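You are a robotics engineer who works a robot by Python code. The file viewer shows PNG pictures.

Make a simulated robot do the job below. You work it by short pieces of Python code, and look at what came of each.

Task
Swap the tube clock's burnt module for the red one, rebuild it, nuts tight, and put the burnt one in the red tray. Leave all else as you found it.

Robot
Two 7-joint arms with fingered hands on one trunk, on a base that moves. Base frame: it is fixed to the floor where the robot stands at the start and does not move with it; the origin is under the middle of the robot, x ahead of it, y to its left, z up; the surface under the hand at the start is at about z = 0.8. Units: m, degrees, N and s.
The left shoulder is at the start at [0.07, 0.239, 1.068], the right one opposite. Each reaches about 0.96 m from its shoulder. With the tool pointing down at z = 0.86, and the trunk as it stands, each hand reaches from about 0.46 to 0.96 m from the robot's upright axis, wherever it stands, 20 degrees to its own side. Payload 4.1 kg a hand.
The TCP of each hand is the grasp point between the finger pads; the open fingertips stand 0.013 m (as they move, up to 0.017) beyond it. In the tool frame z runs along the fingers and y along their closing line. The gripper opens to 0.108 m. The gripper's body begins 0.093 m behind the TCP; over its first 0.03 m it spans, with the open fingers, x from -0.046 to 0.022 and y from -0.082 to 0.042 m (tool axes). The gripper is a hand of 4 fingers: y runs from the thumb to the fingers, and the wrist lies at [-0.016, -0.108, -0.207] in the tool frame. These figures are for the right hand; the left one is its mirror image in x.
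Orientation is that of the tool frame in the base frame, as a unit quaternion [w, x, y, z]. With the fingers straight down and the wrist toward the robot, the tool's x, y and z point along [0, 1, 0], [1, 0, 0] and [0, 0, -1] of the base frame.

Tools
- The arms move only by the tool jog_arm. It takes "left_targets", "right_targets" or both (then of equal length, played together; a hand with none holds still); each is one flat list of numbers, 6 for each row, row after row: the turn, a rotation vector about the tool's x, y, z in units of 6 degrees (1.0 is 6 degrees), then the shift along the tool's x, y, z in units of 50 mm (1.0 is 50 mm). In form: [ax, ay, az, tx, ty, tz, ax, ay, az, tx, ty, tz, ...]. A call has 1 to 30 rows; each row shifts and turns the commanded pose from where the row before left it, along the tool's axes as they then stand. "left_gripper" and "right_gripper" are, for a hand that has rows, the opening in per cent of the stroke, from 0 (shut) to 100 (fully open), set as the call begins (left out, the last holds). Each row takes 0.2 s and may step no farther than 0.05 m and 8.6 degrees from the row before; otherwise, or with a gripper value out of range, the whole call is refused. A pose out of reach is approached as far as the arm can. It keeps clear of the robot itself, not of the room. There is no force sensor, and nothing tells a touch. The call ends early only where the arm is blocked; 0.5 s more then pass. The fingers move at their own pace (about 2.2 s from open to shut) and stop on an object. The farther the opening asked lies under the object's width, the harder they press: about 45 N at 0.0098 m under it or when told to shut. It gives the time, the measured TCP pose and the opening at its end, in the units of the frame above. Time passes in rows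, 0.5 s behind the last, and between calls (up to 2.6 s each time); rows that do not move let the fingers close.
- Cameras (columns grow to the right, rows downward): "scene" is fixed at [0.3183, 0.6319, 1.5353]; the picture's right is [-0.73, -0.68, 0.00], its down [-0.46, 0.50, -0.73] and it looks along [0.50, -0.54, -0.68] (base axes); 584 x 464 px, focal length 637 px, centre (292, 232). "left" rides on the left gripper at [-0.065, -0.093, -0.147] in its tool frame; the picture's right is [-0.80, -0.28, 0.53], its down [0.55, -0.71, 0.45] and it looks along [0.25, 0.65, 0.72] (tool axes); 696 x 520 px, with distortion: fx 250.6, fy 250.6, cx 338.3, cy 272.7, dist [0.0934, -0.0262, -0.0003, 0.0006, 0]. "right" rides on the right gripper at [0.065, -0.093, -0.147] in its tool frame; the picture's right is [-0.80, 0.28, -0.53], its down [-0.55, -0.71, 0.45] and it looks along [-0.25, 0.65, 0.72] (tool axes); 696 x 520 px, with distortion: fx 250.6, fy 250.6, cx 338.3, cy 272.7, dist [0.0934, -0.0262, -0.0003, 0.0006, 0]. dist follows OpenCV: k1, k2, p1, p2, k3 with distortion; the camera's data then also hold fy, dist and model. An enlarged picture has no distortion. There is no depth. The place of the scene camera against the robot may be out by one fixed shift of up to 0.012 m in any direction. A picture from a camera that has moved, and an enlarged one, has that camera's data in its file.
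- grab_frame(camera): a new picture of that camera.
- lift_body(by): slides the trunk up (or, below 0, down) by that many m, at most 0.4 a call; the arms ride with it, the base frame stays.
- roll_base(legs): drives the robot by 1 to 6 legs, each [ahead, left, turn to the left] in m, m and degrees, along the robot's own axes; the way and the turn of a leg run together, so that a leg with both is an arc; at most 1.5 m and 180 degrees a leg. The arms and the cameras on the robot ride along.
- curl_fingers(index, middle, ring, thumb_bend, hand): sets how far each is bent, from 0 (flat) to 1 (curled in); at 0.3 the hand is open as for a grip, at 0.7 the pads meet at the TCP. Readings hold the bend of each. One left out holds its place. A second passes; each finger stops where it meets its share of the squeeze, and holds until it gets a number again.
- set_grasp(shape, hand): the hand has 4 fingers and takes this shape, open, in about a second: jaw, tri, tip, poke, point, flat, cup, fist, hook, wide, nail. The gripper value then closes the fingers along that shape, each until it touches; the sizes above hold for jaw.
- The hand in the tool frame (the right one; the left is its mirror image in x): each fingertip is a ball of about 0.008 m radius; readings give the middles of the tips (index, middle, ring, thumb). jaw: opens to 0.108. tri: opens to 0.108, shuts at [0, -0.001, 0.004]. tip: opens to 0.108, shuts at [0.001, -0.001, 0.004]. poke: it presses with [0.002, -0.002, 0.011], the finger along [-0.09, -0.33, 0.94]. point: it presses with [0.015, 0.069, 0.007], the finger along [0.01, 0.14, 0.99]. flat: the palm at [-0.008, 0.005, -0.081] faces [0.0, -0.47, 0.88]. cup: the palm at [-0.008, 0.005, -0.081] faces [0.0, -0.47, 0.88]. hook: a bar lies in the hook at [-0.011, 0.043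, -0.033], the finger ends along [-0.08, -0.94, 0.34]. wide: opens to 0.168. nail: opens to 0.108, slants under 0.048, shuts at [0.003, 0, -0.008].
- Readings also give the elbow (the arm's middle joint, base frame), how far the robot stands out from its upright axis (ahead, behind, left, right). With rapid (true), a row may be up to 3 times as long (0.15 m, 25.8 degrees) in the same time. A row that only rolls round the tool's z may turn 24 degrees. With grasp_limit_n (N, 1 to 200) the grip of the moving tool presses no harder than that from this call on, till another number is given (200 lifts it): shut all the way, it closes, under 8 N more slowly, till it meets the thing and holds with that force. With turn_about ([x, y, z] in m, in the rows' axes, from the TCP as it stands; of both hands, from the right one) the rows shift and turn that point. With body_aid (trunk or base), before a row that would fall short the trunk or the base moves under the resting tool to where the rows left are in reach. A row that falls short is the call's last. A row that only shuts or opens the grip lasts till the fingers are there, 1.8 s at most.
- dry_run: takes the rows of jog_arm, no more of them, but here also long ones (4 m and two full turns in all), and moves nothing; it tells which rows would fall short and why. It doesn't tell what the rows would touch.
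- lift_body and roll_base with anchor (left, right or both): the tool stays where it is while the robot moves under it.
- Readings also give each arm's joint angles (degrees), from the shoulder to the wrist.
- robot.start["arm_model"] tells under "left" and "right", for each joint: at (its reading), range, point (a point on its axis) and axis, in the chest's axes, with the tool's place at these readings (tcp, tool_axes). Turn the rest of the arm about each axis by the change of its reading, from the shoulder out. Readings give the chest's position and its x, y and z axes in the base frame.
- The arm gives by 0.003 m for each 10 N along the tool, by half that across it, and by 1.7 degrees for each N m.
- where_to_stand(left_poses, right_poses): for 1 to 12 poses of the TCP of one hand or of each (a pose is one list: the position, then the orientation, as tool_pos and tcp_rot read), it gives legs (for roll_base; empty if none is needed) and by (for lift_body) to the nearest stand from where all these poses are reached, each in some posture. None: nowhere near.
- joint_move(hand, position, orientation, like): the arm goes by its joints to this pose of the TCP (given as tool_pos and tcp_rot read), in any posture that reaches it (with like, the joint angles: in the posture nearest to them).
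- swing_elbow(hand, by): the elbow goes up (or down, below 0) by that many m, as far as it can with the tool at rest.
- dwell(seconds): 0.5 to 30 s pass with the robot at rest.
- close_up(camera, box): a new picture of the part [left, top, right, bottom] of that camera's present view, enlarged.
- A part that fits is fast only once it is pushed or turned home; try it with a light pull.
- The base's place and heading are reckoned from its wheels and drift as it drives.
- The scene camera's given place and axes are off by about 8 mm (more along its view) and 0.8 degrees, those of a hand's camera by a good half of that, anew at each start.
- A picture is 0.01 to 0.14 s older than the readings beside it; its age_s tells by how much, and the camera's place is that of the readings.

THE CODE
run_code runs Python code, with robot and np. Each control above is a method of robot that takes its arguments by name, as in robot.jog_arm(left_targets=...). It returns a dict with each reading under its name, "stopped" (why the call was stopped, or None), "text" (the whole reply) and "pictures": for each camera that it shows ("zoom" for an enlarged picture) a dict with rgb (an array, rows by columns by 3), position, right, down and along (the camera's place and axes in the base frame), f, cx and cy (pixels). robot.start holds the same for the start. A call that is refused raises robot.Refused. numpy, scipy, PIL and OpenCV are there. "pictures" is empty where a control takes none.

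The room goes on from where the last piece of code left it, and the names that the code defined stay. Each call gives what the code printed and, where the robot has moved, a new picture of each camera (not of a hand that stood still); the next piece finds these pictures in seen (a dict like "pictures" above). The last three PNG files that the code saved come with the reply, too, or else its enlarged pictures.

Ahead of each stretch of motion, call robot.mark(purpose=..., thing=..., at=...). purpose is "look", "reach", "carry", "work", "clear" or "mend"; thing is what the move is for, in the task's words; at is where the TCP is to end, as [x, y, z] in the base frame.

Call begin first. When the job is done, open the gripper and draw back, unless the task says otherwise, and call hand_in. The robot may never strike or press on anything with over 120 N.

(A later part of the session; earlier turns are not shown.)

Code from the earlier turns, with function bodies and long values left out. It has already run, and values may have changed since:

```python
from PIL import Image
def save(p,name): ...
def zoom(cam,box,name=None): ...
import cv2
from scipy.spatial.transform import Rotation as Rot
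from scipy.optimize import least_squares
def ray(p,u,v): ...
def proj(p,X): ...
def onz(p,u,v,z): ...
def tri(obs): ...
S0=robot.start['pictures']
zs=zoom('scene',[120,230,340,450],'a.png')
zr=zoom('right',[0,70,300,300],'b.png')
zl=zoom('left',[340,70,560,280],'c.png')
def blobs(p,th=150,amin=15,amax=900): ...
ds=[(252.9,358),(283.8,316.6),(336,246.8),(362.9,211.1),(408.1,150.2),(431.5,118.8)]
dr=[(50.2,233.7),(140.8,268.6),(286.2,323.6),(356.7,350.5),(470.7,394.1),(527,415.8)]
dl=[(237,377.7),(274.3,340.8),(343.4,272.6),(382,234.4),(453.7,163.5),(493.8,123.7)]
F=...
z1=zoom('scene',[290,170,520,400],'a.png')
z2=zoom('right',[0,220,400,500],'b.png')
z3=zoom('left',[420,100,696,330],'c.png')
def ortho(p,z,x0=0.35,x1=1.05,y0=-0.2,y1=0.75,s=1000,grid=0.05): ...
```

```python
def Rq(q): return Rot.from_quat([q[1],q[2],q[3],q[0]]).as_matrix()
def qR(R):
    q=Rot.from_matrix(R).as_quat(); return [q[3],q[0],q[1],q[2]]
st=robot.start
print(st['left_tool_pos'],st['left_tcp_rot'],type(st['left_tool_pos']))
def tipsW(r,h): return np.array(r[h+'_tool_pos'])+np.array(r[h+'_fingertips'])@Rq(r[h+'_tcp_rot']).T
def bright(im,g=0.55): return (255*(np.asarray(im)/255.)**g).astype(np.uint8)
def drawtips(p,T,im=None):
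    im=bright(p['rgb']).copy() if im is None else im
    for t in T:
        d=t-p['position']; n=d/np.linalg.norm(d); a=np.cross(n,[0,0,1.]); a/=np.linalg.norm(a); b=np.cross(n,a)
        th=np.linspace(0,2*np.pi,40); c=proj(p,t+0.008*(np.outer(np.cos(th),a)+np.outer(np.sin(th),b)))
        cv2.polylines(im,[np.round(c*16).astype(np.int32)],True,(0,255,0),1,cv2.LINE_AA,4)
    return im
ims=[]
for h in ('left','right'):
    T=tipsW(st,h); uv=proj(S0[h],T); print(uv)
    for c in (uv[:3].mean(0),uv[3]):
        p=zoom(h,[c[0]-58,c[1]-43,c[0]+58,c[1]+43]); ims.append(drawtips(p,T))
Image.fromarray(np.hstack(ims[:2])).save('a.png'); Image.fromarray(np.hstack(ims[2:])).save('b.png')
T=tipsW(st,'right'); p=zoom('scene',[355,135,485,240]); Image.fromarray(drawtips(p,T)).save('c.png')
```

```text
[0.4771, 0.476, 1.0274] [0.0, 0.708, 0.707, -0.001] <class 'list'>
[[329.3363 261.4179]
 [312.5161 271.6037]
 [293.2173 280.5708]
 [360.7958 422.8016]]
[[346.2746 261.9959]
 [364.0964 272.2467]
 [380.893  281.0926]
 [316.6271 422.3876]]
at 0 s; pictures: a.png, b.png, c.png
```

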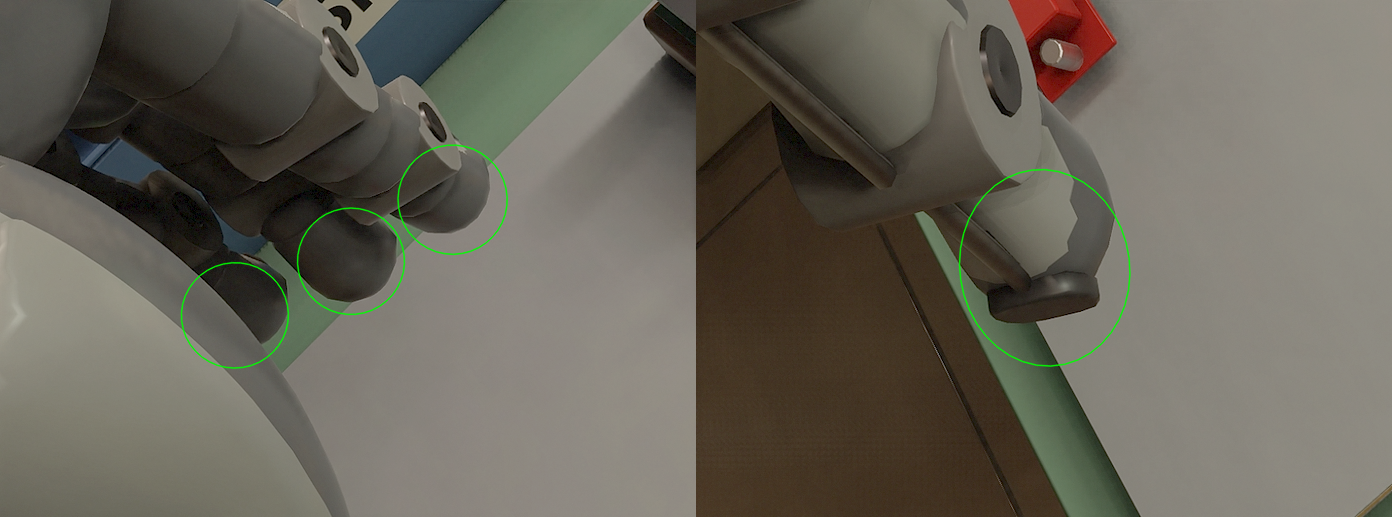

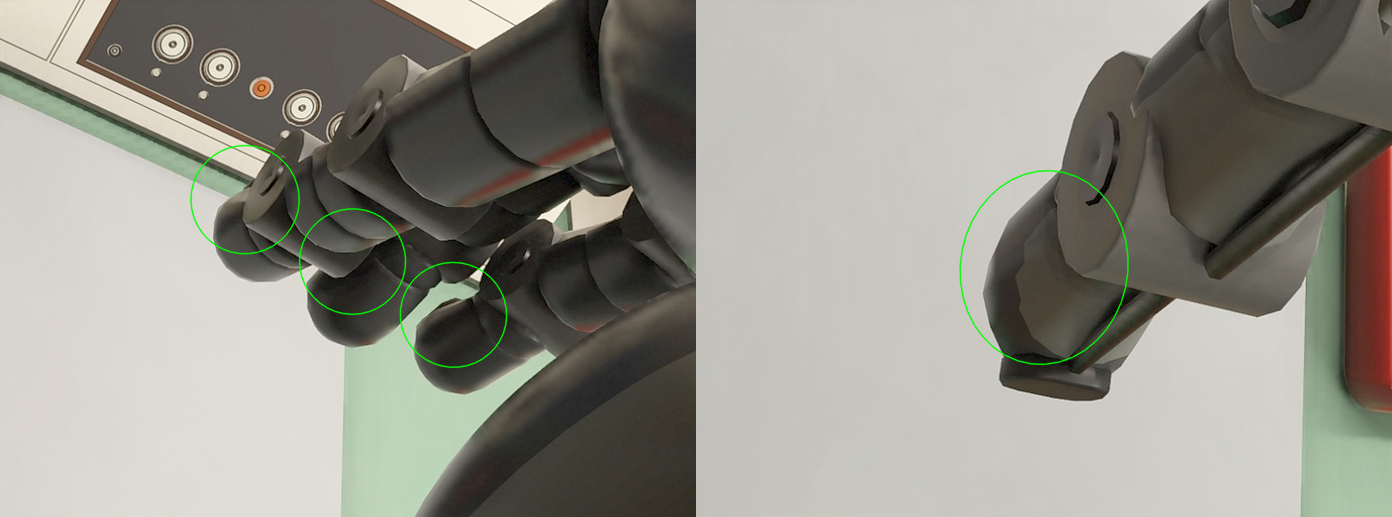

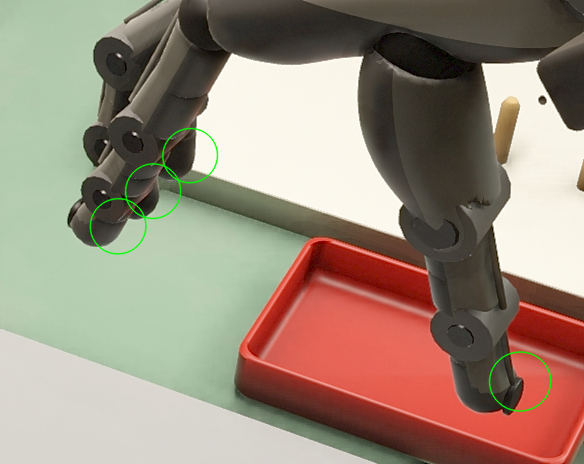

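```python
OBS=[]   # (meta, cam, stop, name, u, v, sigma_rad)
TIPOBS=[] # (meta, cam, worldpoint, u,v, sigma_m)
def meta(p): return {a:b for a,b in p.items() if a!='rgb'}
def addobs(p,cam,stop,name,u,v,sig=0.7): OBS.append((meta(p),cam,stop,name,u,v,max(sig/p['f'],0.0002)))
for i in range(6):
    addobs(zs,'scene','s',f'dot{i}',*ds[i],0.4); addobs(zr,'right','r0',f'dot{i}',*dr[i],0.4); addobs(zl,'left','l0',f'dot{i}',*dl[i],0.4)
for k,(a,b,c) in F.items():
    s=1.0 if k.startswith('nut') else 1.5
    addobs(zs,'scene','s',k,*a,s); addobs(zr,'right','r0',k,*b,s); addobs(zl,'left','l0',k,*c,s)
for k,(a,b,c) in {'st1':[(141,331),(334,170),(340,146.5)],'st2':[(135,338),(323,169),(329.5,153.5)],'st3':[(298.5,400),(257,354),(575,208)],'st4':[(295,408),(242,352),(563.5,220)]}.items():
    addobs(z1,'scene','s',k,*a,1.2); addobs(z2,'right','r0',k,*b,1.2); addobs(z3,'left','l0',k,*c,1.2)
addobs(z1,'scene','s','matc',475,182,1.2); addobs(z2,'right','r0','matc',621,469,1.2)
for h,cs in (('left',[(443,186),(348,253),(240,297)]),('right',[(261,234),(355,298),(462,346)])):
    T=tipsW(st,h); uv=proj(S0[h],T); c=uv[:3].mean(0)
    p=zoom(h,[c[0]-58,c[1]-43,c[0]+58,c[1]+43])
    for t,cc in zip(T,cs): TIPOBS.append((meta(p),h,t,cc[0],cc[1],0.001))
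CAL={'scene':np.zeros(6),'left':np.zeros(6),'right':np.zeros(6)}
LM={}
def camR(p): 
    R=np.stack([p['right'],p['down'],p['along']],1); U,_,V=np.linalg.svd(R); return U@V
def cor(p,cam,c=None,n=None):
    c=CAL[cam] if c is None else c
    R=camR(p); q=dict(p); R2=R@Rot.from_rotvec(c[:3]).as_matrix(); pos=p['position']+R@c[3:]
    if n is not None: R2=Rot.from_rotvec(n[:3]).as_matrix()@R2; pos=pos+n[3:]
    q['position']=pos; q['right'],q['down'],q['along']=R2.T; return q
def camdir(p,u,v):
    o,d=ray(p,u,v); d=np.linalg.solve(np.stack([p['right'],p['down'],p['along']],1),d); return d/np.linalg.norm(d)
NOISE={}
def BA(verbose=True,srot=0.0006,spos=0.0002,extra=None):
    names=sorted({o[3] for o in OBS}); stops=sorted({o[2] for o in OBS if o[1]!='scene'})
    for n in names:
        if n not in LM:
            ob=[(cor(o[0],o[1]),o[4],o[5]) for o in OBS if o[3]==n]
            LM[n]=tri(ob)[0] if len(ob)>1 else onz(*ob[0],0.85)
    cams=['scene','left','right']
    x0=np.concatenate([CAL[c] for c in cams]+[NOISE.get(s,np.zeros(6)) for s in stops]+[LM[n] for n in names])
    R0=np.array([camR(o[0]) for o in OBS]); P0=np.array([o[0]['position'] for o in OBS]); D=np.array([camdir(o[0],o[4],o[5]) for o in OBS])
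    ci=np.array([cams.index(o[1]) for o in OBS]); si=np.array([stops.index(o[2]) if o[1]!='scene' else len(stops) for o in OBS]); li=np.array([names.index(o[3]) for o in OBS]); sg=np.array([o[6] for o in OBS])
    tR=np.array([camR(o[0]) for o in TIPOBS]); tX=np.array([camR(o[0]).T@(o[2]-o[0]['position']) for o in TIPOBS]); tD=np.array([camdir(o[0],o[3],o[4]) for o in TIPOBS]); tc=np.array([cams.index(o[1]) for o in TIPOBS]); ts=np.array([o[5] for o in TIPOBS])
    ns=len(stops)
    def parts(x):
        C=x[:18].reshape(3,6); N=np.vstack([x[18:18+6*ns].reshape(ns,6),np.zeros(6)]); L=x[18+6*ns:].reshape(-1,3)
        Rc=Rot.from_rotvec(C[:,:3]).as_matrix(); Rn=Rot.from_rotvec(N[:,:3]).as_matrix()
        R=Rn[si]@R0@Rc[ci]; P=P0+np.einsum('nij,nj->ni',R0,C[ci,3:])+N[si,3:]
        X=np.einsum('nji,nj->ni',R,L[li]-P); X/=np.linalg.norm(X,axis=1)[:,None]
        r1=(X-D)/sg[:,None]
        Y=np.einsum('nji,nj->ni',Rc[tc],tX-C[tc,3:]); r2=np.cross(Y,tD)/ts[:,None]
        pr=np.concatenate([C[0,:3]/0.009,C[0,3:]/0.008,C[1:,:3].ravel()/0.005,C[1:,3:].ravel()/0.0035,(N[:-1,:3]/srot).ravel(),(N[:-1,3:]/spos).ravel()])
        ex=extra(dict(zip(names,L)),C) if extra else np.zeros(0)
        return r1,r2,pr,ex
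    f=lambda x: np.concatenate([a.ravel() for a in parts(x)])
    s=least_squares(f,x0,x_scale=0.001,loss='soft_l1',f_scale=2.5)
    x=s.x; 
    for i,c in enumerate(cams): CAL[c]=x[6*i:6*i+6]
    for i,c in enumerate(stops): NOISE[c]=x[18+6*i:24+6*i]
    for i,n in enumerate(names): LM[n]=x[18+6*ns+3*i:21+6*ns+3*i]
    cov=np.linalg.pinv(s.jac.T@s.jac); sd=np.sqrt(np.diag(cov))
    r1,r2,pr,ex=parts(x)
    if verbose:
        for i,c in enumerate(cams): print(c,'rot deg',np.degrees(CAL[c][:3]).round(2),'t mm',(CAL[c][3:]*1e3).round(2),'sd',np.degrees(sd[6*i:6*i+3]).round(2),(sd[6*i+3:6*i+6]*1e3).round(2))
        e=np.linalg.norm(r1,axis=1); print('rms',np.sqrt((e**2).mean()),'tips',np.linalg.norm(r2,axis=1).round(1),'ex',np.round(ex,1))
        print('worst',[(OBS[i][2],OBS[i][3],round(e[i],1)) for i in np.argsort(-e)[:5]])
    return {n:sd[18+6*ns+3*i:21+6*ns+3*i] for i,n in enumerate(names)}
def extra(L,C):
    z=np.array([L[f'dot{i}'][2] for i in range(6)]+[L['cornFR'][2]]); zs_=np.array([L[f'st{i}'][2] for i in range(1,5)])
    return np.concatenate([(z-z.mean())/0.0001,(zs_-zs_.mean())/0.0002,[(L['nutL'][2]-L['nutR'][2])/0.0002]])
sd=BA(extra=extra)
for n in LM: print(n,LM[n],sd[n])
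```

```text
scene rot deg [ 0.1   0.01 -0.67] t mm [ 4.12  4.27 -7.81] sd [0.25 0.26 0.24] [4.36 4.01 2.87]
left rot deg [-0.01  0.02  0.03] t mm [ 0.75  1.93 -2.83] sd [0.22 0.22 0.13] [1.16 1.05 2.26]
right rot deg [-0.08  0.1   0.32] t mm [-1.86 -5.74 -0.89] sd [0.24 0.21 0.15] [1.1  1.08 2.56]
rms 0.4573851552956753 tips [0.6 0.8 1.3 1.1 1.  0.3] ex [ 0.1  0.1 -0.  -0.  -0.  -0.1  0.   0.  -0.  -0.  -0.  -0. ]
worst [('r0', 'st1', np.float64(1.3)), ('r0', 'nutL', np.float64(0.9)), ('s', 'pinR', np.float64(0.8)), ('l0', 'lamp2', np.float64(0.8)), ('r0', 'pinR', np.float64(0.7))]
cornFR [0.7175 0.1413 0.8634] [0.0033 0.0014 0.0035]
dot0 [0.6675 0.3879 0.8634] [0.0031 0.0009 0.0035]
dot1 [0.6752 0.3569 0.8634] [0.0031 0.0007 0.0035]
dot2 [0.6893 0.3005 0.8634] [0.0031 0.0006 0.0035]
dot3 [0.697  0.2695 0.8634] [0.0031 0.0006 0.0035]
dot4 [0.7111 0.2133 0.8634] [0.0032 0.0008 0.0035]
dot5 [0.7189 0.1823 0.8634] [0.0032 0.001  0.0035]
lamp1 [0.7007 0.3322 0.8925] [0.0033 0.0009 0.0035]
lamp2 [0.7218 0.2458 0.8927] [0.0034 0.001  0.0035]
matc [ 0.5591 -0.1193  0.8067] [0.0027 0.006  0.0075]
nutL [0.7391 0.4346 0.8761] [0.0037 0.0012 0.0036]
nutR [0.804  0.1746 0.8761] [0.0039 0.0012 0.0036]
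pinR [0.7264 0.1554 0.8656] [0.0035 0.0014 0.0039]
st1 [0.6518 0.1831 0.8149] [0.0029 0.0011 0.0039]
st2 [0.6504 0.1903 0.8149] [0.0029 0.0011 0.0039]
st3 [0.5368 0.1539 0.8149] [0.0022 0.0013 0.0039]
st4 [0.5347 0.1612 0.8149] [0.0022 0.0013 0.0039]
at 0 s; pictures: 031_zoom.png, 032_zoom.png
```

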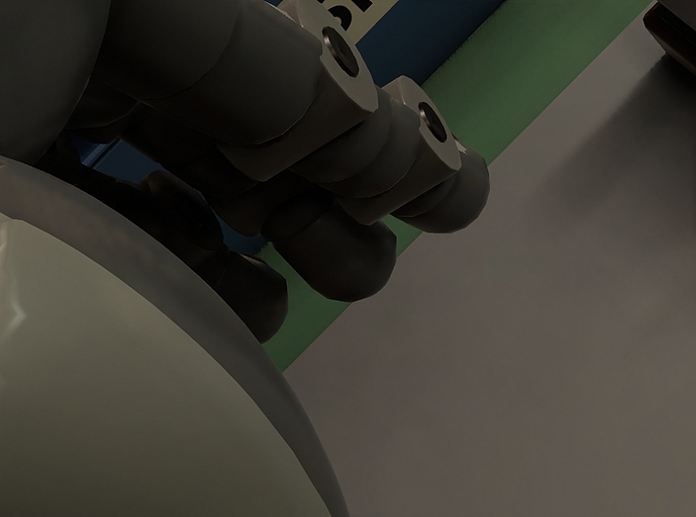

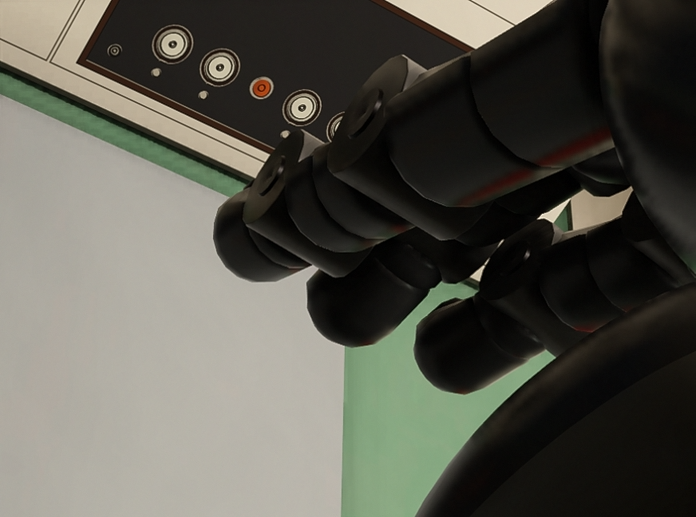

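```python
def clockframe():
    global CO,CR,CYAW
    D=np.array([LM[f'dot{i}'] for i in range(6)]); CO=D.mean(0); b=D[0]-D[5]; CYAW=np.arctan2(-b[0],b[1]); CR=Rot.from_euler('z',CYAW).as_matrix()
clockframe(); print(CO,np.degrees(CYAW))
toC=lambda X:(np.asarray(X)-CO)@CR
toW=lambda X:np.asarray(X)@CR.T+CO
for n in LM: print(n,toC(LM[n]))
zA=zoom('scene',[245,240,315,310],'a.png')
zB=zoom('right',[190,190,300,290],'b.png')
zC=zoom('left',[455,75,555,160],'c.png')
```

```text
[0.6932 0.2851 0.8634] 14.033317840010723
cornFR [-0.0112 -0.1454  0.    ]
dot0 [0.    0.106 0.   ]
dot1 [-0.     0.074  0.   ]
dot2 [ 0.      0.0159 -0.    ]
dot3 [-0.    -0.016 -0.   ]
dot4 [ 0.    -0.074 -0.   ]
dot5 [ 0.    -0.106 -0.   ]
lamp1 [0.0188 0.0439 0.0291]
lamp2 [ 0.0183 -0.045   0.0294]
matc [-0.2281 -0.3598 -0.0567]
nutL [0.0808 0.134  0.0127]
nutR [ 0.0808 -0.1341  0.0127]
pinR [ 0.0008 -0.1339  0.0022]
st1 [-0.0648 -0.0889 -0.0484]
st2 [-0.0645 -0.0816 -0.0484]
st3 [-0.1835 -0.0894 -0.0484]
st4 [-0.1837 -0.0818 -0.0484]
at 0 s; pictures: a.png, b.png, c.png
```

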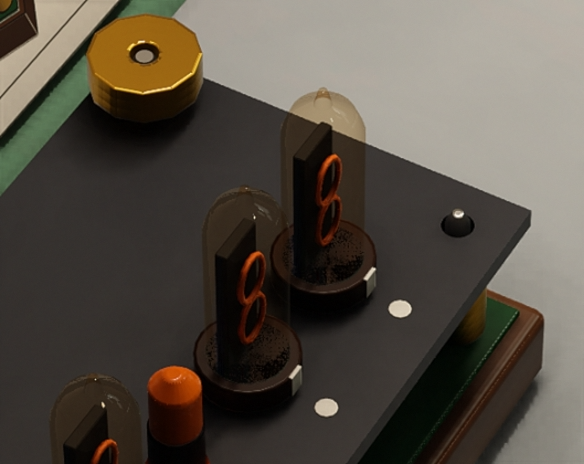

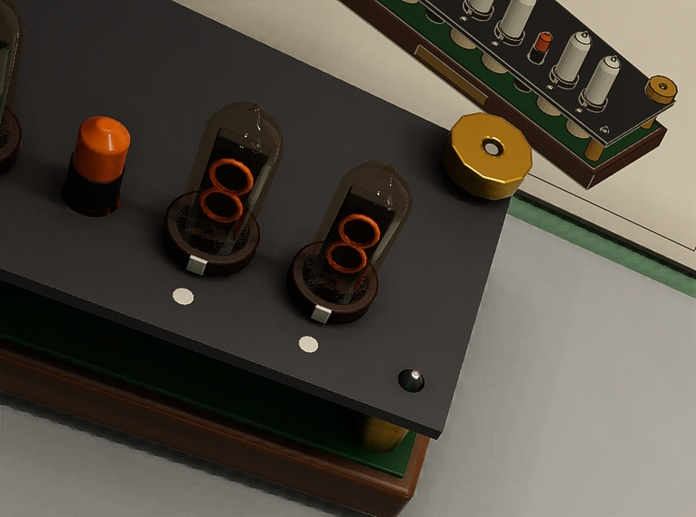

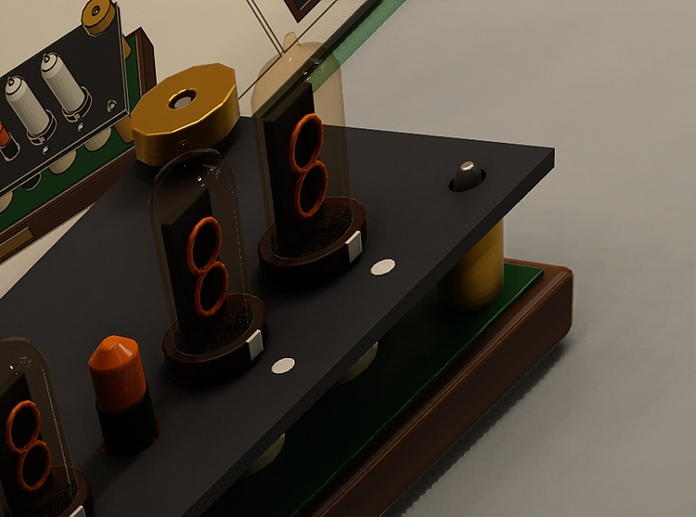

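```python
cA,cB,cC=cor(zA,'scene'),cor(zB,'right',n=NOISE['r0']),cor(zC,'left',n=NOISE['l0'])
def T3(a,b,c):
    ob=[(p,*x) for p,x in ((cA,a),(cB,b),(cC,c)) if x is not None]; X,e=tri(ob); return toC(X),e
print('nib',T3((323,90),(385,165),(291,33)))
print('tab',T3((371,281),(320,314),(353,247)))
print('cornFR top',T3((531,211),(442,432),(555,148)),'bot',T3((529,225),(438,439),(553,167)))
print('pcb corner',T3((519,309),(403,477),(544,269)))
print('base corner top',T3((541,314),(411,497),(571,272)),'bot',T3((541,371),None,(571,333)))
print('cornBR~',toC(onz(cA,204,79,CO[2])),toC(onz(cC,240,117,CO[2])),toC(onz(cB,446,133,CO[2])))
def circ(c,r,n=40):
    th=np.linspace(0,2*np.pi,n); return np.asarray(c)+r*np.stack([np.cos(th),np.sin(th),0*th],1)
def poly(im,p,X,col=(0,255,0),closed=False):
    cv2.polylines(im,[np.round(np.atleast_2d(proj(p,X))*16).astype(np.int32)],closed,col,1,cv2.LINE_AA,4)
for p,n in ((cA,'a'),(cB,'b'),(cC,'c')):
    im=bright(p['rgb']).copy()
    for z,r in ((0.004,0.012),(0.009,0.012),(0.03,0.0095),(0.048,0.0095)): poly(im,p,toW(circ([0.019,-0.106,z],r)))
    for z in (0,0.014): poly(im,p,toW(circ([0.0808,-0.134,z],0.014)))
    for z,r in ((0,0.007),(0.013,0.0062),(0.025,0.0057)): poly(im,p,toW(circ([0.019,-0.045,z],r)))
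    Image.fromarray(im).save(n+'.png')
```

```text
nib (array([ 0.018 , -0.105 ,  0.0576]), array([0.0003, 0.0001, 0.0004]))
tab (array([ 0.0072, -0.106 ,  0.0043]), array([0.0002, 0.    , 0.0002]))
cornFR top (array([-0.011 , -0.146 , -0.0008]), array([0.0001, 0.0001, 0.0001])) bot (array([-0.0104, -0.1464, -0.0061]), array([0.0001, 0.0002, 0.0001]))
pcb corner (array([-0.0099, -0.1448, -0.0328]), array([0.0002, 0.0002, 0.0001]))
base corner top (array([-0.0132, -0.1493, -0.0369]), array([0.0002, 0.0001, 0.0002])) bot (array([-0.0146, -0.148 , -0.0539]), array([0., 0.]))
cornBR~ [ 0.072  -0.1449  0.    ] [ 0.0742 -0.1446  0.    ] [ 0.0904 -0.1214  0.    ]
at 0 s; pictures: a.png, b.png, c.png
```

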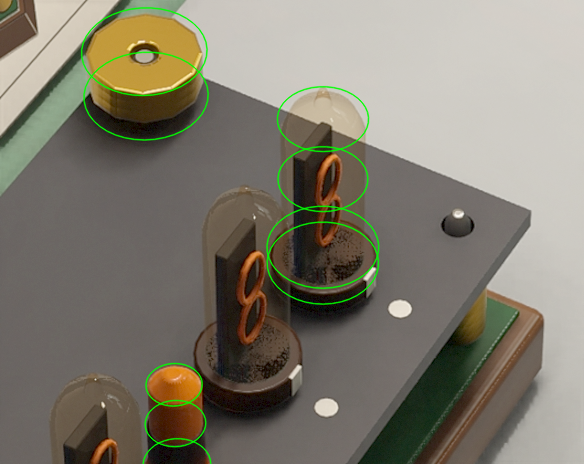

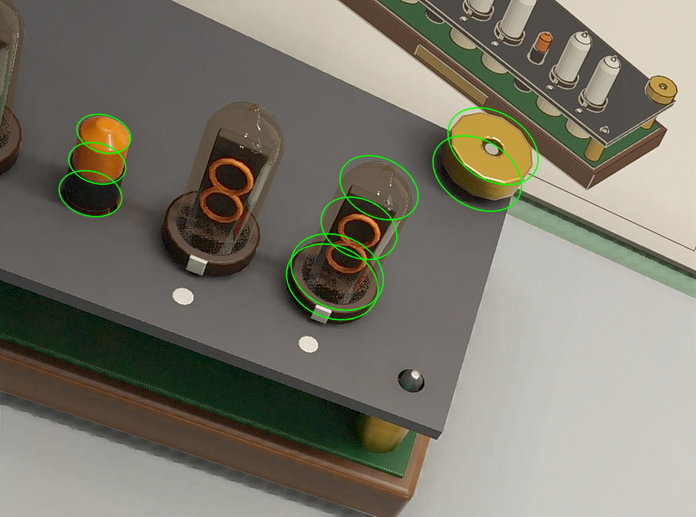

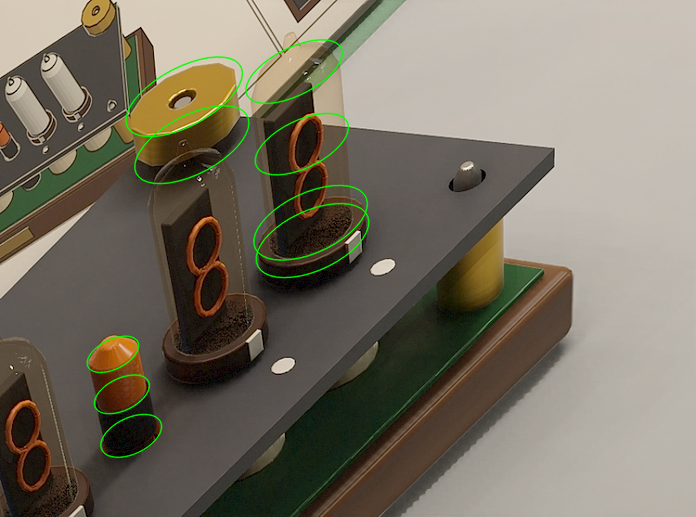

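```python
cs,cr,cl=cor(S0['scene'],'scene'),cor(S0['right'],'right'),cor(S0['left'],'left')
print('board TR',toC(tri([(cs,244.5,19),(cr,480,151)])[0]),tri([(cs,244.5,19),(cr,480,151)])[1])
print('board TL',toC(tri([(cs,70,141),(cl,307,26)])[0]),tri([(cs,70,141),(cl,307,26)])[1])
zm=CO[2]-0.058
print('board BL',toC(onz(cs,186,317,zm)),'BR',toC(onz(cs,318,168,zm)))
print('box front right bottom',toC(onz(cs,141,324,zm)),toC(onz(cr,184,158,zm)))
print('box front right top',toC(tri([(cs,119,229),(cl,338,92)])[0]),tri([(cs,119,229),(cl,338,92)])[1])
zt=zoom('scene',[390,170,510,260]); ct=cor(zt,'scene')
for u,v in ((168,104),(510,210),(440,354),(88,232)): print('tray rim',toC(onz(ct,u,v,zm+0.02)),onz(ct,u,v,zm+0.02))
print(toC(onz(ct,430,392,zm)),toC(onz(ct,85,272,zm)))
zm_=zoom('left',[320,345,400,405]); cm=cor(zm_,'left')
for u,v in ((334,157),(457,340),(361,425)): print('module',toC(onz(cm,u,v,zm+0.01)))
for u,v in ((449,252),(533,298)): print('stickL',toC(onz(cl,u,v,CO[2]-0.0484)))
print('mat corners',toC(onz(cl,390,491,zm)),toC(onz(cs,306,191,zm)),toC(onz(cs,495,259,zm)))
```

```text
board TR [ 0.2819 -0.4302  0.2034] [0.0006 0.0006]
board TL [ 0.2832 -0.0179  0.2039] [0.0004 0.0004]
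board BL [ 0.1364 -0.0191 -0.058 ] BR [ 0.1342 -0.436  -0.058 ]
box front right bottom [ 0.1855  0.0238 -0.058 ] [ 0.1854  0.0222 -0.058 ]
box front right top [0.1769 0.0289 0.1393] [0.001 0.001]
tray rim [-0.0692 -0.4526 -0.038 ] [ 0.7358 -0.1708  0.8254]
tray rim [-0.1946 -0.4565 -0.038 ] [ 0.615  -0.205   0.8254]
tray rim [-0.1951 -0.3726 -0.038 ] [ 0.5943 -0.1237  0.8254]
tray rim [-0.07   -0.3719 -0.038 ] [ 0.7154 -0.0928  0.8254]
[-0.1951 -0.3752 -0.058 ] [-0.0709 -0.374  -0.058 ]
module [-0.0949  0.3054 -0.048 ]
module [-0.1331  0.3051 -0.048 ]
module [-0.1326  0.3269 -0.048 ]
stickL [-0.0642  0.087  -0.0484]
stickL [-0.1838  0.0812 -0.0484]
mat corners [-0.2295  0.3606 -0.058 ] [ 0.1214 -0.3644 -0.058 ] [-0.2263 -0.3634 -0.058 ]
at 0 s; pictures: 036_zoom.png, 037_zoom.png
```

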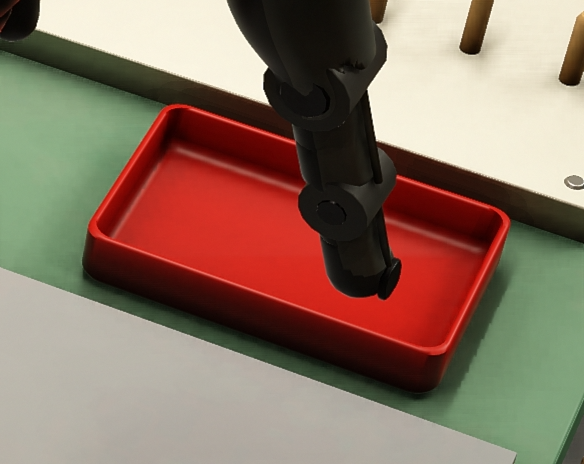

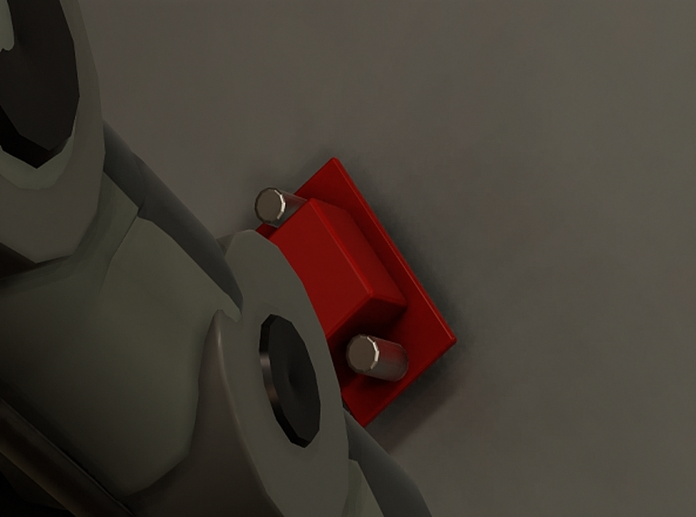

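```python
AM=robot.start['arm_model']; LAST=dict(robot.start)
def FK(h,q,r=None,pts=False):
    r=r or LAST; m=AM[h]; R=np.eye(3); t=np.zeros(3); P=[]
    for i in range(7):
        ax=np.array(m['axis'][i]); ax/=np.linalg.norm(ax); pt=np.array(m['point'][i]); P.append(R@pt+t)
        Ri=Rot.from_rotvec(ax*np.radians(q[i]-m['at'][i])).as_matrix()
        t=t+R@(pt-Ri@pt); R=R@Ri
    C=np.array(r['chest axes']).T; c=np.array(r['chest position'])
    p=C@(R@np.array(m['tcp'])+t)+c; Rt=C@R@np.array(m['tool_axes']).T
    return (p,Rt,np.array(P)@C.T+c) if pts else (p,Rt)
def IK(h,p,R,q0,w=0.0005):
    rg=np.array(AM[h]['range']); q0=np.clip(np.array(q0,float),rg[:,0]+1.01,rg[:,1]-1.01)
    def f(q):
        pp,RR=FK(h,q); return np.concatenate([(pp-p)*10,Rot.from_matrix(RR@R.T).as_rotvec(),w*np.radians(q-q0),0.002*((q-rg.mean(1))/(np.diff(rg,axis=1)[:,0]/2))**5])
    s=least_squares(f,q0,bounds=(rg[:,0]+1,rg[:,1]-1)); return s.x,np.linalg.norm(s.fun[:6])
R_DOWN=np.array([[0,1,0],[1,0,0],[0,0,-1.]]).T
def Rd(yaw): return Rot.from_euler('z',yaw,degrees=True).as_matrix()@R_DOWN
print(FK('left',st['left_joint angles']),FK('right',st['right_joint angles']))
for h,pt in (('left',[0.081,0.134,0.007]),('right',[0.081,-0.134,0.007]),('left',[0.081,-0.134,0.007])):
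    print(h,pt)
    q0=st[h+'_joint angles']
    for sgn in (1,-1):
        q=q0
        for y in range(0,181,20):
            q,e=IK(h,toW(pt),Rd(14+sgn*y),q)
            print('  ',sgn*y,q.round(0),round(e,3),FK(h,q,pts=True)[2][3].round(2))
            if e>0.02: break
```

```text
(array([0.4729, 0.4744, 1.0294]), array([[ 0.0009,  1.    ,  0.0025],
       [ 1.    , -0.0009,  0.0023],
       [ 0.0023,  0.0025, -1.    ]])) (array([0.6024, 0.0754, 1.0277]), array([[ 0.0002,  1.    ,  0.0029],
       [ 1.    , -0.0002,  0.0026],
       [ 0.0026,  0.0029, -1.    ]]))
left [0.081, 0.134, 0.007]
   0 [ 47.  59. -32.  93.  47. -79.  47.] 0.0 [0.32 0.52 0.97]
   20 [ 59.  66. -55.  94.  48. -81.  76.] 0.0 [0.33 0.53 1.04]
   40 [ 76.  67. -80.  92.  57. -83. 101.] 0.0 [0.36 0.51 1.11]
   60 [ 89.  62. -98.  86.  69. -87. 120.] 0.0 [0.39 0.47 1.15]
   80 [  95.   54. -108.   76.   84.  -91.  133.] 0.0 [0.41 0.43 1.17]
   100 [  97.   46. -115.   61.   99.  -95.  141.] 0.0 [0.44 0.38 1.17]
   120 [  94.   36. -119.   37.  111. -104.  144.] 0.0 [0.46 0.32 1.13]
   140 [  87.   32.  -93.   21.   94. -114.  155.] 0.092 [0.47 0.3  1.09]
   0 [ 47.  59. -32.  93.  47. -79.  47.] 0.0 [0.32 0.52 0.97]
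   -20 [ 49.  64. -35.  91.  62. -68.  25.] 0.0 [0.31 0.54 1.  ]
   -40 [ 51.  65. -35.  84.  79. -66.  -2.] 0.0 [0.31 0.54 1.01]
   -60 [ 56.  63. -36.  73.  94. -72. -31.] 0.0 [0.34 0.53 1.03]
   -80 [ 65.  59. -43.  57. 107. -82. -58.] 0.0 [0.37 0.5  1.05]
   -100 [ 78.  49. -53.  27. 112. -97. -88.] 0.0 [0.43 0.42 1.09]
   -120 [  79.   42.  -36.   21.   91. -107. -108.] 0.111 [0.44 0.39 1.08]
right [0.081, -0.134, 0.007]
   0 [  95.   -3.  -59.   12. -116.   57. -158.] 0.0 [ 0.44 -0.07  1.09]
   20 [  94.    6.  -80.   26.  -90.   47. -171.] 0.095 [ 0.46 -0.12  1.09]
   0 [  95.   -3.  -59.   12. -116.   57. -158.] 0.0 [ 0.44 -0.07  1.09]
   -20 [  97.   -9.  -22.    7. -163.   63. -138.] 0.033 [ 0.42 -0.04  1.1 ]
left [0.081, -0.134, 0.007]
   0 [ 67.  37. -53.  83.  40. -85.  66.] 0.0 [0.44 0.37 0.99]
   20 [ 84.  40. -81.  81.  55. -84.  96.] 0.0 [0.45 0.36 1.09]
   40 [ 94.  35. -97.  74.  71. -85. 115.] 0.0 [0.46 0.31 1.14]
   60 [  99.   27. -107.   60.   86.  -89.  126.] 0.0 [0.47 0.25 1.15]
   80 [  98.   14. -111.   33.   97.  -98.  128.] 0.0 [0.47 0.17 1.11]
   100 [  94.   10.  -99.   21.   90. -105.  139.] 0.125 [0.47 0.15 1.09]
   0 [ 67.  37. -53.  83.  40. -85.  66.] 0.0 [0.44 0.37 0.99]
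   -20 [ 70.  43. -59.  85.  52. -71.  50.] 0.0 [0.43 0.41 1.02]
   -40 [ 70.  46. -58.  82.  66. -62.  25.] 0.0 [0.43 0.42 1.03]
   -60 [ 71.  44. -54.  74.  82. -62.  -5.] 0.0 [0.43 0.41 1.03]
   -80 [ 74.  39. -50.  60.  96. -71. -36.] 0.0 [0.45 0.38 1.04]
   -100 [ 82.  30. -50.  34. 105. -85. -68.] 0.0 [0.47 0.3  1.07]
   -120 [ 85.  23. -37.  21.  91. -95. -91.] 0.123 [0.48 0.26 1.08]
at 0 s; pictures: none, as the robot has not moved
```

```python
import time
r=robot.dry_run(left_targets=[0,0,10,0,20,0]); print(r)
r=robot.dry_run(left_targets=[0,0,0,0,20,0]); print(r)
r=robot.dry_run(left_targets=[0,0,1,0,1,0]); print(r)
for pt,y in (([-0.133,-0.413,-0.02],0),([-0.133,-0.413,-0.02],-40),([-0.114,0.316,-0.04],90),([-0.114,0.316,-0.04],-90),([-0.125,0,-0.045],0),([0.018,-0.106,0.03],0),([0.06,0.31,0.0],0)):
    q,e=IK('left',toW(pt),Rd(14+y),[50,60,-40,90,55,-80,47+y]); print(pt,y,q.round(0),round(e,3),FK('left',q,pts=True)[2][3].round(2))
```

```text
{'stopped': None, 'text': 'left hand would fall short: row 1 (row 1: the arm is stretched; short by 0.64 m and 38.0 degrees; no clear posture reaches the last pose from here; with body_aid the robot looks for a place from which the rows are in reach)\nleft fingertips at the last pose, as now bent (base frame): [[1.498, 0.418, 1.024], [1.515, 0.427, 1.024], [1.531, 0.436, 1.028], [1.451, 0.532, 1.026]]', 'left hand would fall short': 'row 1 (row 1: the arm is stretched; short by 0.64 m and 38.0 degrees; no clear posture reaches the last pose from here; with body_aid the robot looks for a place from which the rows are in reach)', 'left fingertips at the last pose, as now bent (base frame)': [[1.498, 0.418, 1.024], [1.515, 0.427, 1.024], [1.531, 0.436, 1.028], [1.451, 0.532, 1.026]], 'pictures': {}}
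{'stopped': None, 'text': 'left hand would fall short: row 1 (row 1: the arm is stretched; short by 0.611 m and 0.0 degrees; no clear posture reaches the last pose from here; with body_aid the robot looks for a place from which the rows are in reach)\nleft fingertips at the last pose, as now bent (base frame): [[1.537, 0.466, 1.024], [1.538, 0.485, 1.024], [1.538, 0.503, 1.028], [1.415, 0.482, 1.026]]', 'left hand would fall short': 'row 1 (row 1: the arm is stretched; short by 0.611 m and 0.0 degrees; no clear posture reaches the last pose from here; with body_aid the robot looks for a place from which the rows are in reach)', 'left fingertips at the last pose, as now bent (base frame)': [[1.537, 0.466, 1.024], [1.538, 0.485, 1.024], [1.538, 0.503, 1.028], [1.415, 0.482, 1.026]], 'pictures': {}}
{'stopped': None, 'text': 'every row is in reach\nleft fingertips at the last pose, as now bent (base frame): [[0.585, 0.46, 1.024], [0.588, 0.479, 1.024], [0.59, 0.497, 1.028], [0.466, 0.489, 1.026]]', 'every row is in reach': '', 'left fingertips at the last pose, as now bent (base frame)': [[0.585, 0.46, 1.024], [0.588, 0.479, 1.024], [0.59, 0.497, 1.028], [0.466, 0.489, 1.026]], 'pictures': {}}
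[-0.133, -0.413, -0.02] 0 [ 94.  13. -88.  86.  58. -86. 110.] 0.0 [0.47 0.17 1.1 ]
[-0.133, -0.413, -0.02] -40 [ 74.  16. -65.  91.  42. -78.  60.] 0.0 [0.46 0.23 0.98]
[-0.114, 0.316, -0.04] 90 [ 73.  91. -92. 118.  71. -96. 149.] 0.0 [0.22 0.59 1.15]
[-0.114, 0.316, -0.04] -90 [ 19.  83. -11.  88. 119. -84. -72.] 0.0 [0.16 0.61 1.04]
[-0.125, 0, -0.045] 0 [ 53.  68. -63. 135.  38. -87.  93.] 0.0 [0.31 0.55 1.02]
[0.018, -0.106, 0.03] 0 [ 76.  52. -71. 103.  52. -82.  83.] 0.0 [0.41 0.44 1.08]
[0.06, 0.31, 0.0] 0 [ 37.  78. -32.  89.  64. -62.  35.] 0.0 [0.23 0.59 1.03]
at 0 s; pictures: scene
```

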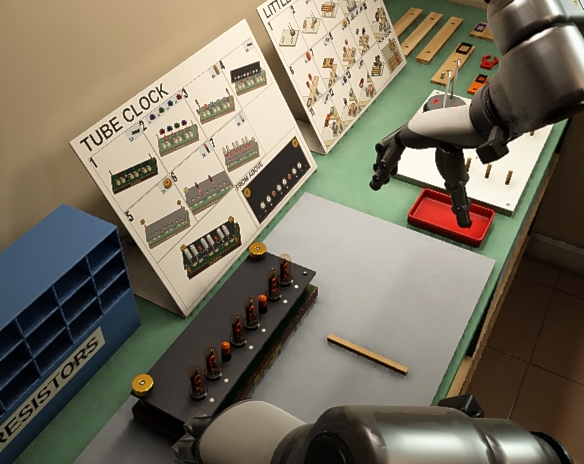

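```python
from scipy.spatial.transform import Slerp
CMD={h:(np.array(st[h+'_tool_pos'],float),Rq(st[h+'_tcp_rot'])) for h in ('left','right')}
LOG=[]
def plan(p0,R0,wps,acc=0.35):
    # wps: (p,R,v[m/row],blend[m]); flowing path, sampled once a row
    P=[np.array(p0,float)]+[np.array(w[0],float) for w in wps]; Rs=[R0]+[w[1] for w in wps]
    rv=[np.zeros(3)]
    for i in range(1,len(Rs)): rv.append(Rot.from_matrix(Rs[i]@R0.T).as_rotvec())
    X=np.hstack([np.array(P),np.array(rv)]); V=[w[2] for w in wps]; B=[w[3] if len(w)>3 else 0 for w in wps]
    L=lambda d:max(np.linalg.norm(d[:3]),np.linalg.norm(d[3:])*0.05/np.radians(8.6))
    pts=[X[0]]; vs=[V[0]]; cur=X[0]
    for i in range(1,len(X)):
        b=B[i-1] if i<len(X)-1 else 0; l0=L(X[i]-X[i-1])
        if b>0:
            l1=L(X[i+1]-X[i]); a=X[i]+(X[i-1]-X[i])*min(b/max(l0,1e-9),0.5 if (i>1 and B[i-2]>0) else 0.95); c=X[i]+(X[i+1]-X[i])*min(b/max(l1,1e-9),0.5)
        else: a=X[i]
        n=max(2,int(L(a-cur)/0.0005))
        for t in np.linspace(0,1,n+1)[1:]: pts.append(cur+(a-cur)*t); vs.append(V[i-1])
        cur=a
        if b>0:
            for t in np.linspace(0,1,41)[1:]: pts.append((1-t)**2*a+2*t*(1-t)*X[i]+t*t*c); vs.append(max(V[i-1],V[i]))
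            cur=c
    pts=np.array(pts); ds=np.array([L(d) for d in np.diff(pts,axis=0)]); v=np.array(vs,float); A=acc*0.05
    v[0]=min(v[0],0.006); v[-1]=min(v[-1],0.004)
    for i in range(1,len(v)): v[i]=min(v[i],np.sqrt(v[i-1]**2+2*A*ds[i-1]))
    for i in range(len(v)-2,-1,-1): v[i]=min(v[i],np.sqrt(v[i+1]**2+2*A*ds[i]))
    T=np.concatenate([[0],np.cumsum(ds/(0.5*(v[1:]+v[:-1]))+1e-9)]); n=max(1,int(np.ceil(T[-1]-1e-4)))
    out=[]
    for t in np.linspace(0,T[-1],n+1)[1:]:
        x=np.array([np.interp(t,T,pts[:,k]) for k in range(6)]); out.append((x[:3],Rot.from_rotvec(x[3:]).as_matrix()@R0))
    return out
def torows(p,R,poses):
    rows=[]
    for pp,RR in poses:
        rows+=list(np.degrees(Rot.from_matrix(R.T@RR).as_rotvec())/6)+list(R.T@(pp-p)/0.05); p,R=pp,RR
    return [float(x) for x in rows]
def yawof(R): return np.degrees(np.arctan2(R[1,1],R[0,1]))
def pose(h,r=None):
    r=r or LAST; return np.array(r[h+'_tool_pos']),Rq(r[h+'_tcp_rot'])
def report(h):
    p,R=pose(h); cp,cR=CMD[h]
    print(f"{h} t={LAST['clock']} C={toC(p)} yaw={yawof(R)-np.degrees(CYAW):.1f} err_mm(C)={((p-cp)@CR*1e3).round(1)} rot={(np.degrees(Rot.from_matrix(R@cR.T).as_rotvec())@CR).round(2)} open={LAST[h+'_opening']} stop={LAST.get('stopped')}")
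def upd(r):
    LOG.append({k:v for k,v in r.items() if k!='pictures'})
    for k,v in r.items():
        if k!='pictures': LAST[k]=v
    LAST['pictures']=r.get('pictures',{})
    return r
def play(h,poses,grip=None,quiet=False,**kw):
    for i in range(0,len(poses),30):
        ch=poses[i:i+30]; a={h+'_targets':torows(*CMD[h],ch)}
        if grip is not None and i==0: a[h+'_gripper']=float(grip)
        r=upd(robot.jog_arm(**a,**kw)); CMD[h]=ch[-1]
        if r['stopped'] or 'short' in r['text']:
            print(r['text']); report(h); raise RuntimeError('stopped')
    if not quiet: report(h)
    return r
def go(h,wps,grip=None,**kw): return play(h,plan(*CMD[h],wps),grip,**kw)
def hold(h,grip,n=1,**kw): return play(h,[CMD[h]]*n,grip,**kw)
def W(a,b,z,yaw=0,v=0.045,bl=0): return (toW([a,b,z]),Rd(np.degrees(CYAW)+yaw),v,bl)
def mark(p,t,at): robot.mark(purpose=p,thing=t,at=[float(x) for x in at])
TB=[0.106,0.074,0.016,-0.016,-0.074,-0.106]; TA=0.018
mark('reach','leftmost tube',toW([TA,TB[0],0.035]))
r=upd(robot.set_grasp(shape='tri',hand='left')); print(r['text'])
r=go('left',[W(TA,TB[0],0.09)],grip=42); print(r['text'])
```

```text
clock: 0.9
left_tool_pos: [0.4768, 0.4756, 1.0271]
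left_tcp_rot: [0.0, 0.708, 0.707, -0.002]
left_opening: 0.1053
left_shape: tri
left_bend: [0.3, 0.3, 0.94, 0.31]
left_fingertips: [[-0.0103, 0.0607, 0.0041], [0.0093, 0.062, 0.0041], [0.027, -0.0072, -0.0576], [0.0066, -0.0622, 0.0018]]
left_joint angles: [-1.2, 87.9, 30.9, 130.4, 84.1, -85.3, 39.2]
left_elbow: [0.0931, 0.6201, 1.0704]
right_tool_pos: [0.6068, 0.0774, 1.0248]
right_tcp_rot: [0.0, 0.707, 0.707, -0.001]
right_opening: 0.1073
right_shape: jaw
right_bend: [0.3, 0.3, 0.3, 0.3]
right_fingertips: [[0.0093, 0.0604, 0.0041], [-0.0103, 0.0624, 0.0036], [-0.0275, 0.062, 0.0], [-0.0081, -0.0619, 0.0015]]
right_joint angles: [100.2, 31.1, -62.2, 88.0, -113.2, 95.0, -105.4]
right_elbow: [0.4624, -0.2674, 1.19]
trunk travel left (down, up): [-0.575, 0.365]
robot x, y, heading: [0.0038, 0.0029, -0.2]
stands out: [0.688, 0.289, 0.697, 0.335]
chest position: [0.0035, 0.0029, 1.0671]
chest axes: [[1.0, 0.0, -0.0034], [0.0, 1.0, -0.0021], [0.0034, 0.0021, 1.0]]
left t=3.8 C=[0.0157 0.1054 0.0916] yaw=0.0 err_mm(C)=[-2.3 -0.6  1.6] rot=[-0.    0.    0.03] open=0.0436 stop=None
clock: 3.8
left_tool_pos: [0.6828, 0.3911, 0.955]
left_tcp_rot: [0.0, 0.615, 0.788, 0.0]
left_opening: 0.0436
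left_shape: tri
left_bend: [0.53, 0.53, 0.95, 0.54]
left_fingertips: [[-0.009, 0.0299, 0.0036], [0.0106, 0.0296, 0.0039], [0.0265, -0.008, -0.06], [0.0031, -0.0308, 0.0027]]
left_joint angles: [52.0, 68.2, -33.3, 110.5, 55.2, -89.3, 58.1]
left_elbow: [0.3031, 0.5524, 1.0303]
right_tool_pos: [0.6067, 0.0774, 1.0248]
right_tcp_rot: [0.0, 0.707, 0.707, -0.001]
right_opening: 0.1073
right_shape: jaw
right_bend: [0.3, 0.3, 0.3, 0.3]
right_fingertips: [[0.0093, 0.0604, 0.0041], [-0.0103, 0.0624, 0.0036], [-0.0275, 0.062, 0.0], [-0.0081, -0.0619, 0.0015]]
right_joint angles: [100.3, 31.0, -62.1, 88.1, -113.2, 95.1, -105.3]
right_elbow: [0.4602, -0.2672, 1.1905]
left joints allow a turn about the tool's z of: [140.0, -150.0]
trunk travel left (down, up): [-0.575, 0.365]
robot x, y, heading: [0.0038, 0.0029, -0.2]
stands out: [0.748, 0.289, 0.634, 0.335]
chest position: [0.0039, 0.0013, 1.0679]
chest axes: [[1.0, -0.0001, -0.0044], [0.0001, 1.0, -0.0018], [0.0044, 0.0018, 1.0]]
at 4 s; pictures: scene, left
```

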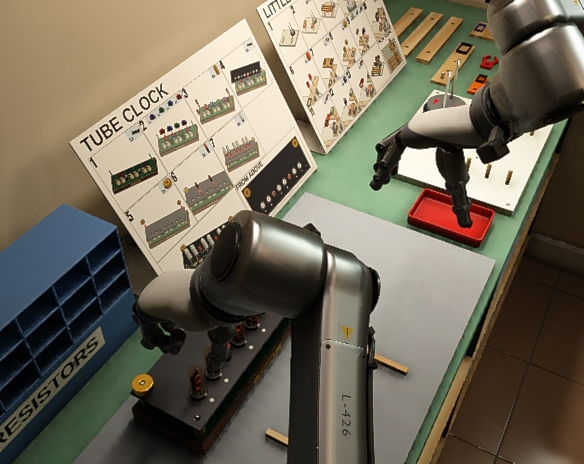

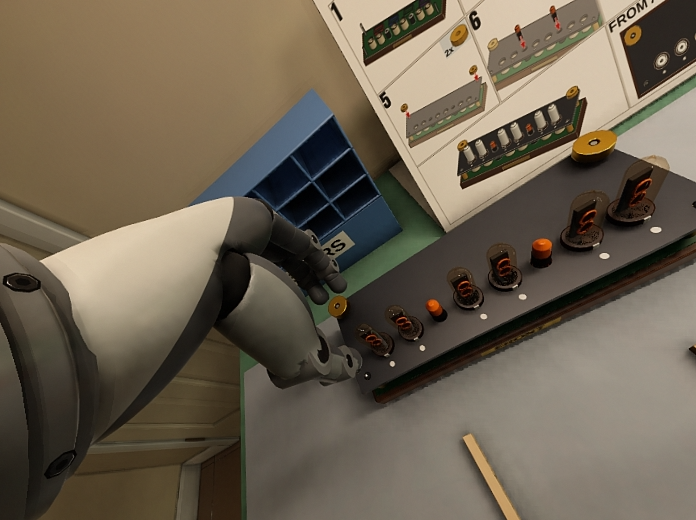

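```python
def frame(cam):
    r=robot.grab_frame(camera=cam); return r['pictures'][cam]
def zoomat(cam,X,half=58,base=None,name=None):
    base=base or frame(cam); uv=proj(cor(base,cam),X); H,Wd=base['rgb'].shape[:2]
    hw=half; hh=half*H/Wd
    u=np.clip(uv[0],hw,Wd-hw); v=np.clip(uv[1],hh,H-hh)
    return zoom(cam,[u-hw,v-hh,u+hw,v+hh],name)
def finddot(p,cam,X,rad=0.0024,search=0.004,dbg=None):
    c=cor(p,cam); uv=proj(c,X); d=np.linalg.norm(X-c['position']); im=np.asarray(p['rgb']).astype(float)
    ring=proj(c,circ(X,rad)); area=abs(cv2.contourArea(ring.astype(np.float32))); R=int(np.abs(proj(c,circ(X,rad+search))-uv).max())+2
    u0,v0=int(uv[0])-R,int(uv[1])-R; H,Wd=im.shape[:2]
    if not(0<uv[0]<Wd and 0<uv[1]<H): return None
    u0=max(u0,0); v0=max(v0,0); sub=im[v0:int(uv[1])+R,u0:int(uv[0])+R].min(2); sub=cv2.GaussianBlur(sub,(0,0),0.8)
    hi=np.sort(sub.ravel())[-max(3,int(area*0.4))]; lo=np.median(sub)
    if hi-lo<20: return None
    n,l,s,cc=cv2.connectedComponentsWithStats((sub>(hi+lo)/2).astype(np.uint8))
    best=None
    for i in range(1,n):
        if 0.72*area<s[i,4]<1.4*area and s[i,0]>0 and s[i,1]>0 and s[i,0]+s[i,2]<sub.shape[1] and s[i,1]+s[i,3]<sub.shape[0]:
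            q=cc[i]+[u0,v0]
            if best is None or np.linalg.norm(q-uv)<np.linalg.norm(best[0]-uv): best=(q,s[i,4]/area)
    return best
def lookdots(cam,stop,names=None,add=True):
    base=frame(cam); out={}; H,Wd=base['rgb'].shape[:2]
    for n in names or [f'dot{i}' for i in range(6)]+['nutL','nutR']:
        cb=cor(base,cam); uv=proj(cb,LM[n]); dd=LM[n]-cb['position']
        if not(8<uv[0]<Wd-8 and 8<uv[1]<H-8) or dd@cb['along']<0.45*np.linalg.norm(dd): continue
        p=zoomat(cam,LM[n],base=base); b=finddot(p,cam,LM[n],rad=0.0024 if n.startswith('dot') else 0.0019)
        if b is None: print(n,'not found'); continue
        e=toC(onz(cor(p,cam),*b[0],LM[n][2]))-toC(LM[n]); out[n]=e; print(n,round(b[1],2),(e[:2]*1e3).round(2),end=' | ')
        if add: addobs(p,cam,stop,n,*b[0],0.5 if n.startswith('dot') else 1.0)
    print(); return out
r=robot.grab_frame(camera='left'); print(r.keys(), r['text']); print(LAST['pictures']['left']['position'],seen['left']['position'],r['pictures']['left']['position'])
lookdots('left','l1'); lookdots('right','r1'); lookdots('scene','s')
sd=BA(extra=extra); clockframe(); print(CO,np.degrees(CYAW),sd['dot0'])
save(frame('right'),'a.png')
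```

```text
dict_keys(['stopped', 'text', 'taken', 'pictures']) taken
Traceback (most recent call last):
  File "code19", line 34, in <module>
    r=robot.grab_frame(camera='left'); print(r.keys(), r['text']); print(LAST['pictures']['left']['position'],seen['left']['position'],r['pictures']['left']['position'])
                                                                         ~~~~~~~~~~~~~~~~^^^^^^^^
KeyError: 'left'
at 4 s; pictures: none, as the robot has not moved
```

```python
print(LAST['pictures'].keys(),seen['left']['position'],r['pictures']['left']['position'])
lookdots('left','l1'); lookdots('right','r1'); lookdots('scene','s')
sd=BA(extra=extra); clockframe(); print(CO,np.degrees(CYAW),sd['dot0'])
save(frame('right'),'a.png')
p=frame('left'); Rc=camR(p); p0=S0['left']; pt,Rt=pose('left',st)
print(Rt.T@(p0['position']-pt), Rt.T@camR(p0)); pt,Rt=pose('left'); print(Rt.T@(p['position']-pt), Rt.T@Rc)
```

```text
dict_keys([]) [0.6095 0.3044 1.1029] [0.6095 0.3044 1.1029]
dot0 1.03 [1.  0.2] | dot1 1.01 [0.99 0.06] | dot2 0.98 [ 0.87 -0.17] | dot3 0.99 [ 0.78 -0.35] | dot4 1.0 [ 0.68 -0.47] | dot5 1.01 [ 0.65 -0.53] | nutL 1.1 [1.77 0.44] | nutR 1.08 [ 1.07 -0.48] | 
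dot0 1.05 [-0.05 -0.04] | dot1 1.05 [-0.04 -0.18] | dot2 1.04 [-0.11 -0.17] | dot3 1.04 [-0.11 -0.23] | dot4 1.03 [-0.23 -0.19] | dot5 1.04 [-0.16 -0.16] | nutL 1.03 [0.18 0.16] | nutR 1.06 [-0.25  0.22] | 
dot0 1.03 [-0.23  0.06] | dot1 1.02 [-0.19  0.06] | dot2 1.02 [-0.24  0.19] | dot3 1.06 [-0.21  0.17] | dot4 not found
dot5 not found
nutL 1.14 [-0.17  0.14] | nutR not found

scene rot deg [ 0.02 -0.08 -0.55] t mm [ 5.03  2.35 -9.32] sd [0.22 0.2  0.17] [3.22 3.57 1.86]
left rot deg [ 0.11 -0.08 -0.04] t mm [ 1.21  2.57 -2.66] sd [0.1  0.11 0.1 ] [0.73 0.64 1.12]
right rot deg [0.06 0.23 0.41] t mm [-2.3  -5.39 -1.11] sd [0.17 0.15 0.1 ] [0.9  0.9  1.28]
rms 0.4796553575744808 tips [0.6 1.  1.3 1.2 0.8 0.5] ex [ 0.1  0.  -0.1 -0.  -0.  -0.   0.   0.  -0.  -0.  -0.   0.1]
worst [('r0', 'st1', np.float64(1.3)), ('l0', 'nutL', np.float64(1.2)), ('s', 'dot1', np.float64(0.9)), ('s', 'dot0', np.float64(0.9)), ('s', 'pinR', np.float64(0.8))]
[0.694  0.2852 0.8635] 13.994625791192506 [0.0009 0.0006 0.0012]
[-0.0656 -0.0929 -0.1468] [[-0.7986  0.5477  0.2495]
 [-0.2824 -0.707   0.6483]
 [ 0.5315  0.4473  0.7193]]
[-0.0663 -0.0922 -0.1479] [[-0.7972  0.5492  0.2507]
 [-0.2836 -0.7073  0.6476]
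 [ 0.533   0.4452  0.7196]]
at 4 s; pictures: a.png
```

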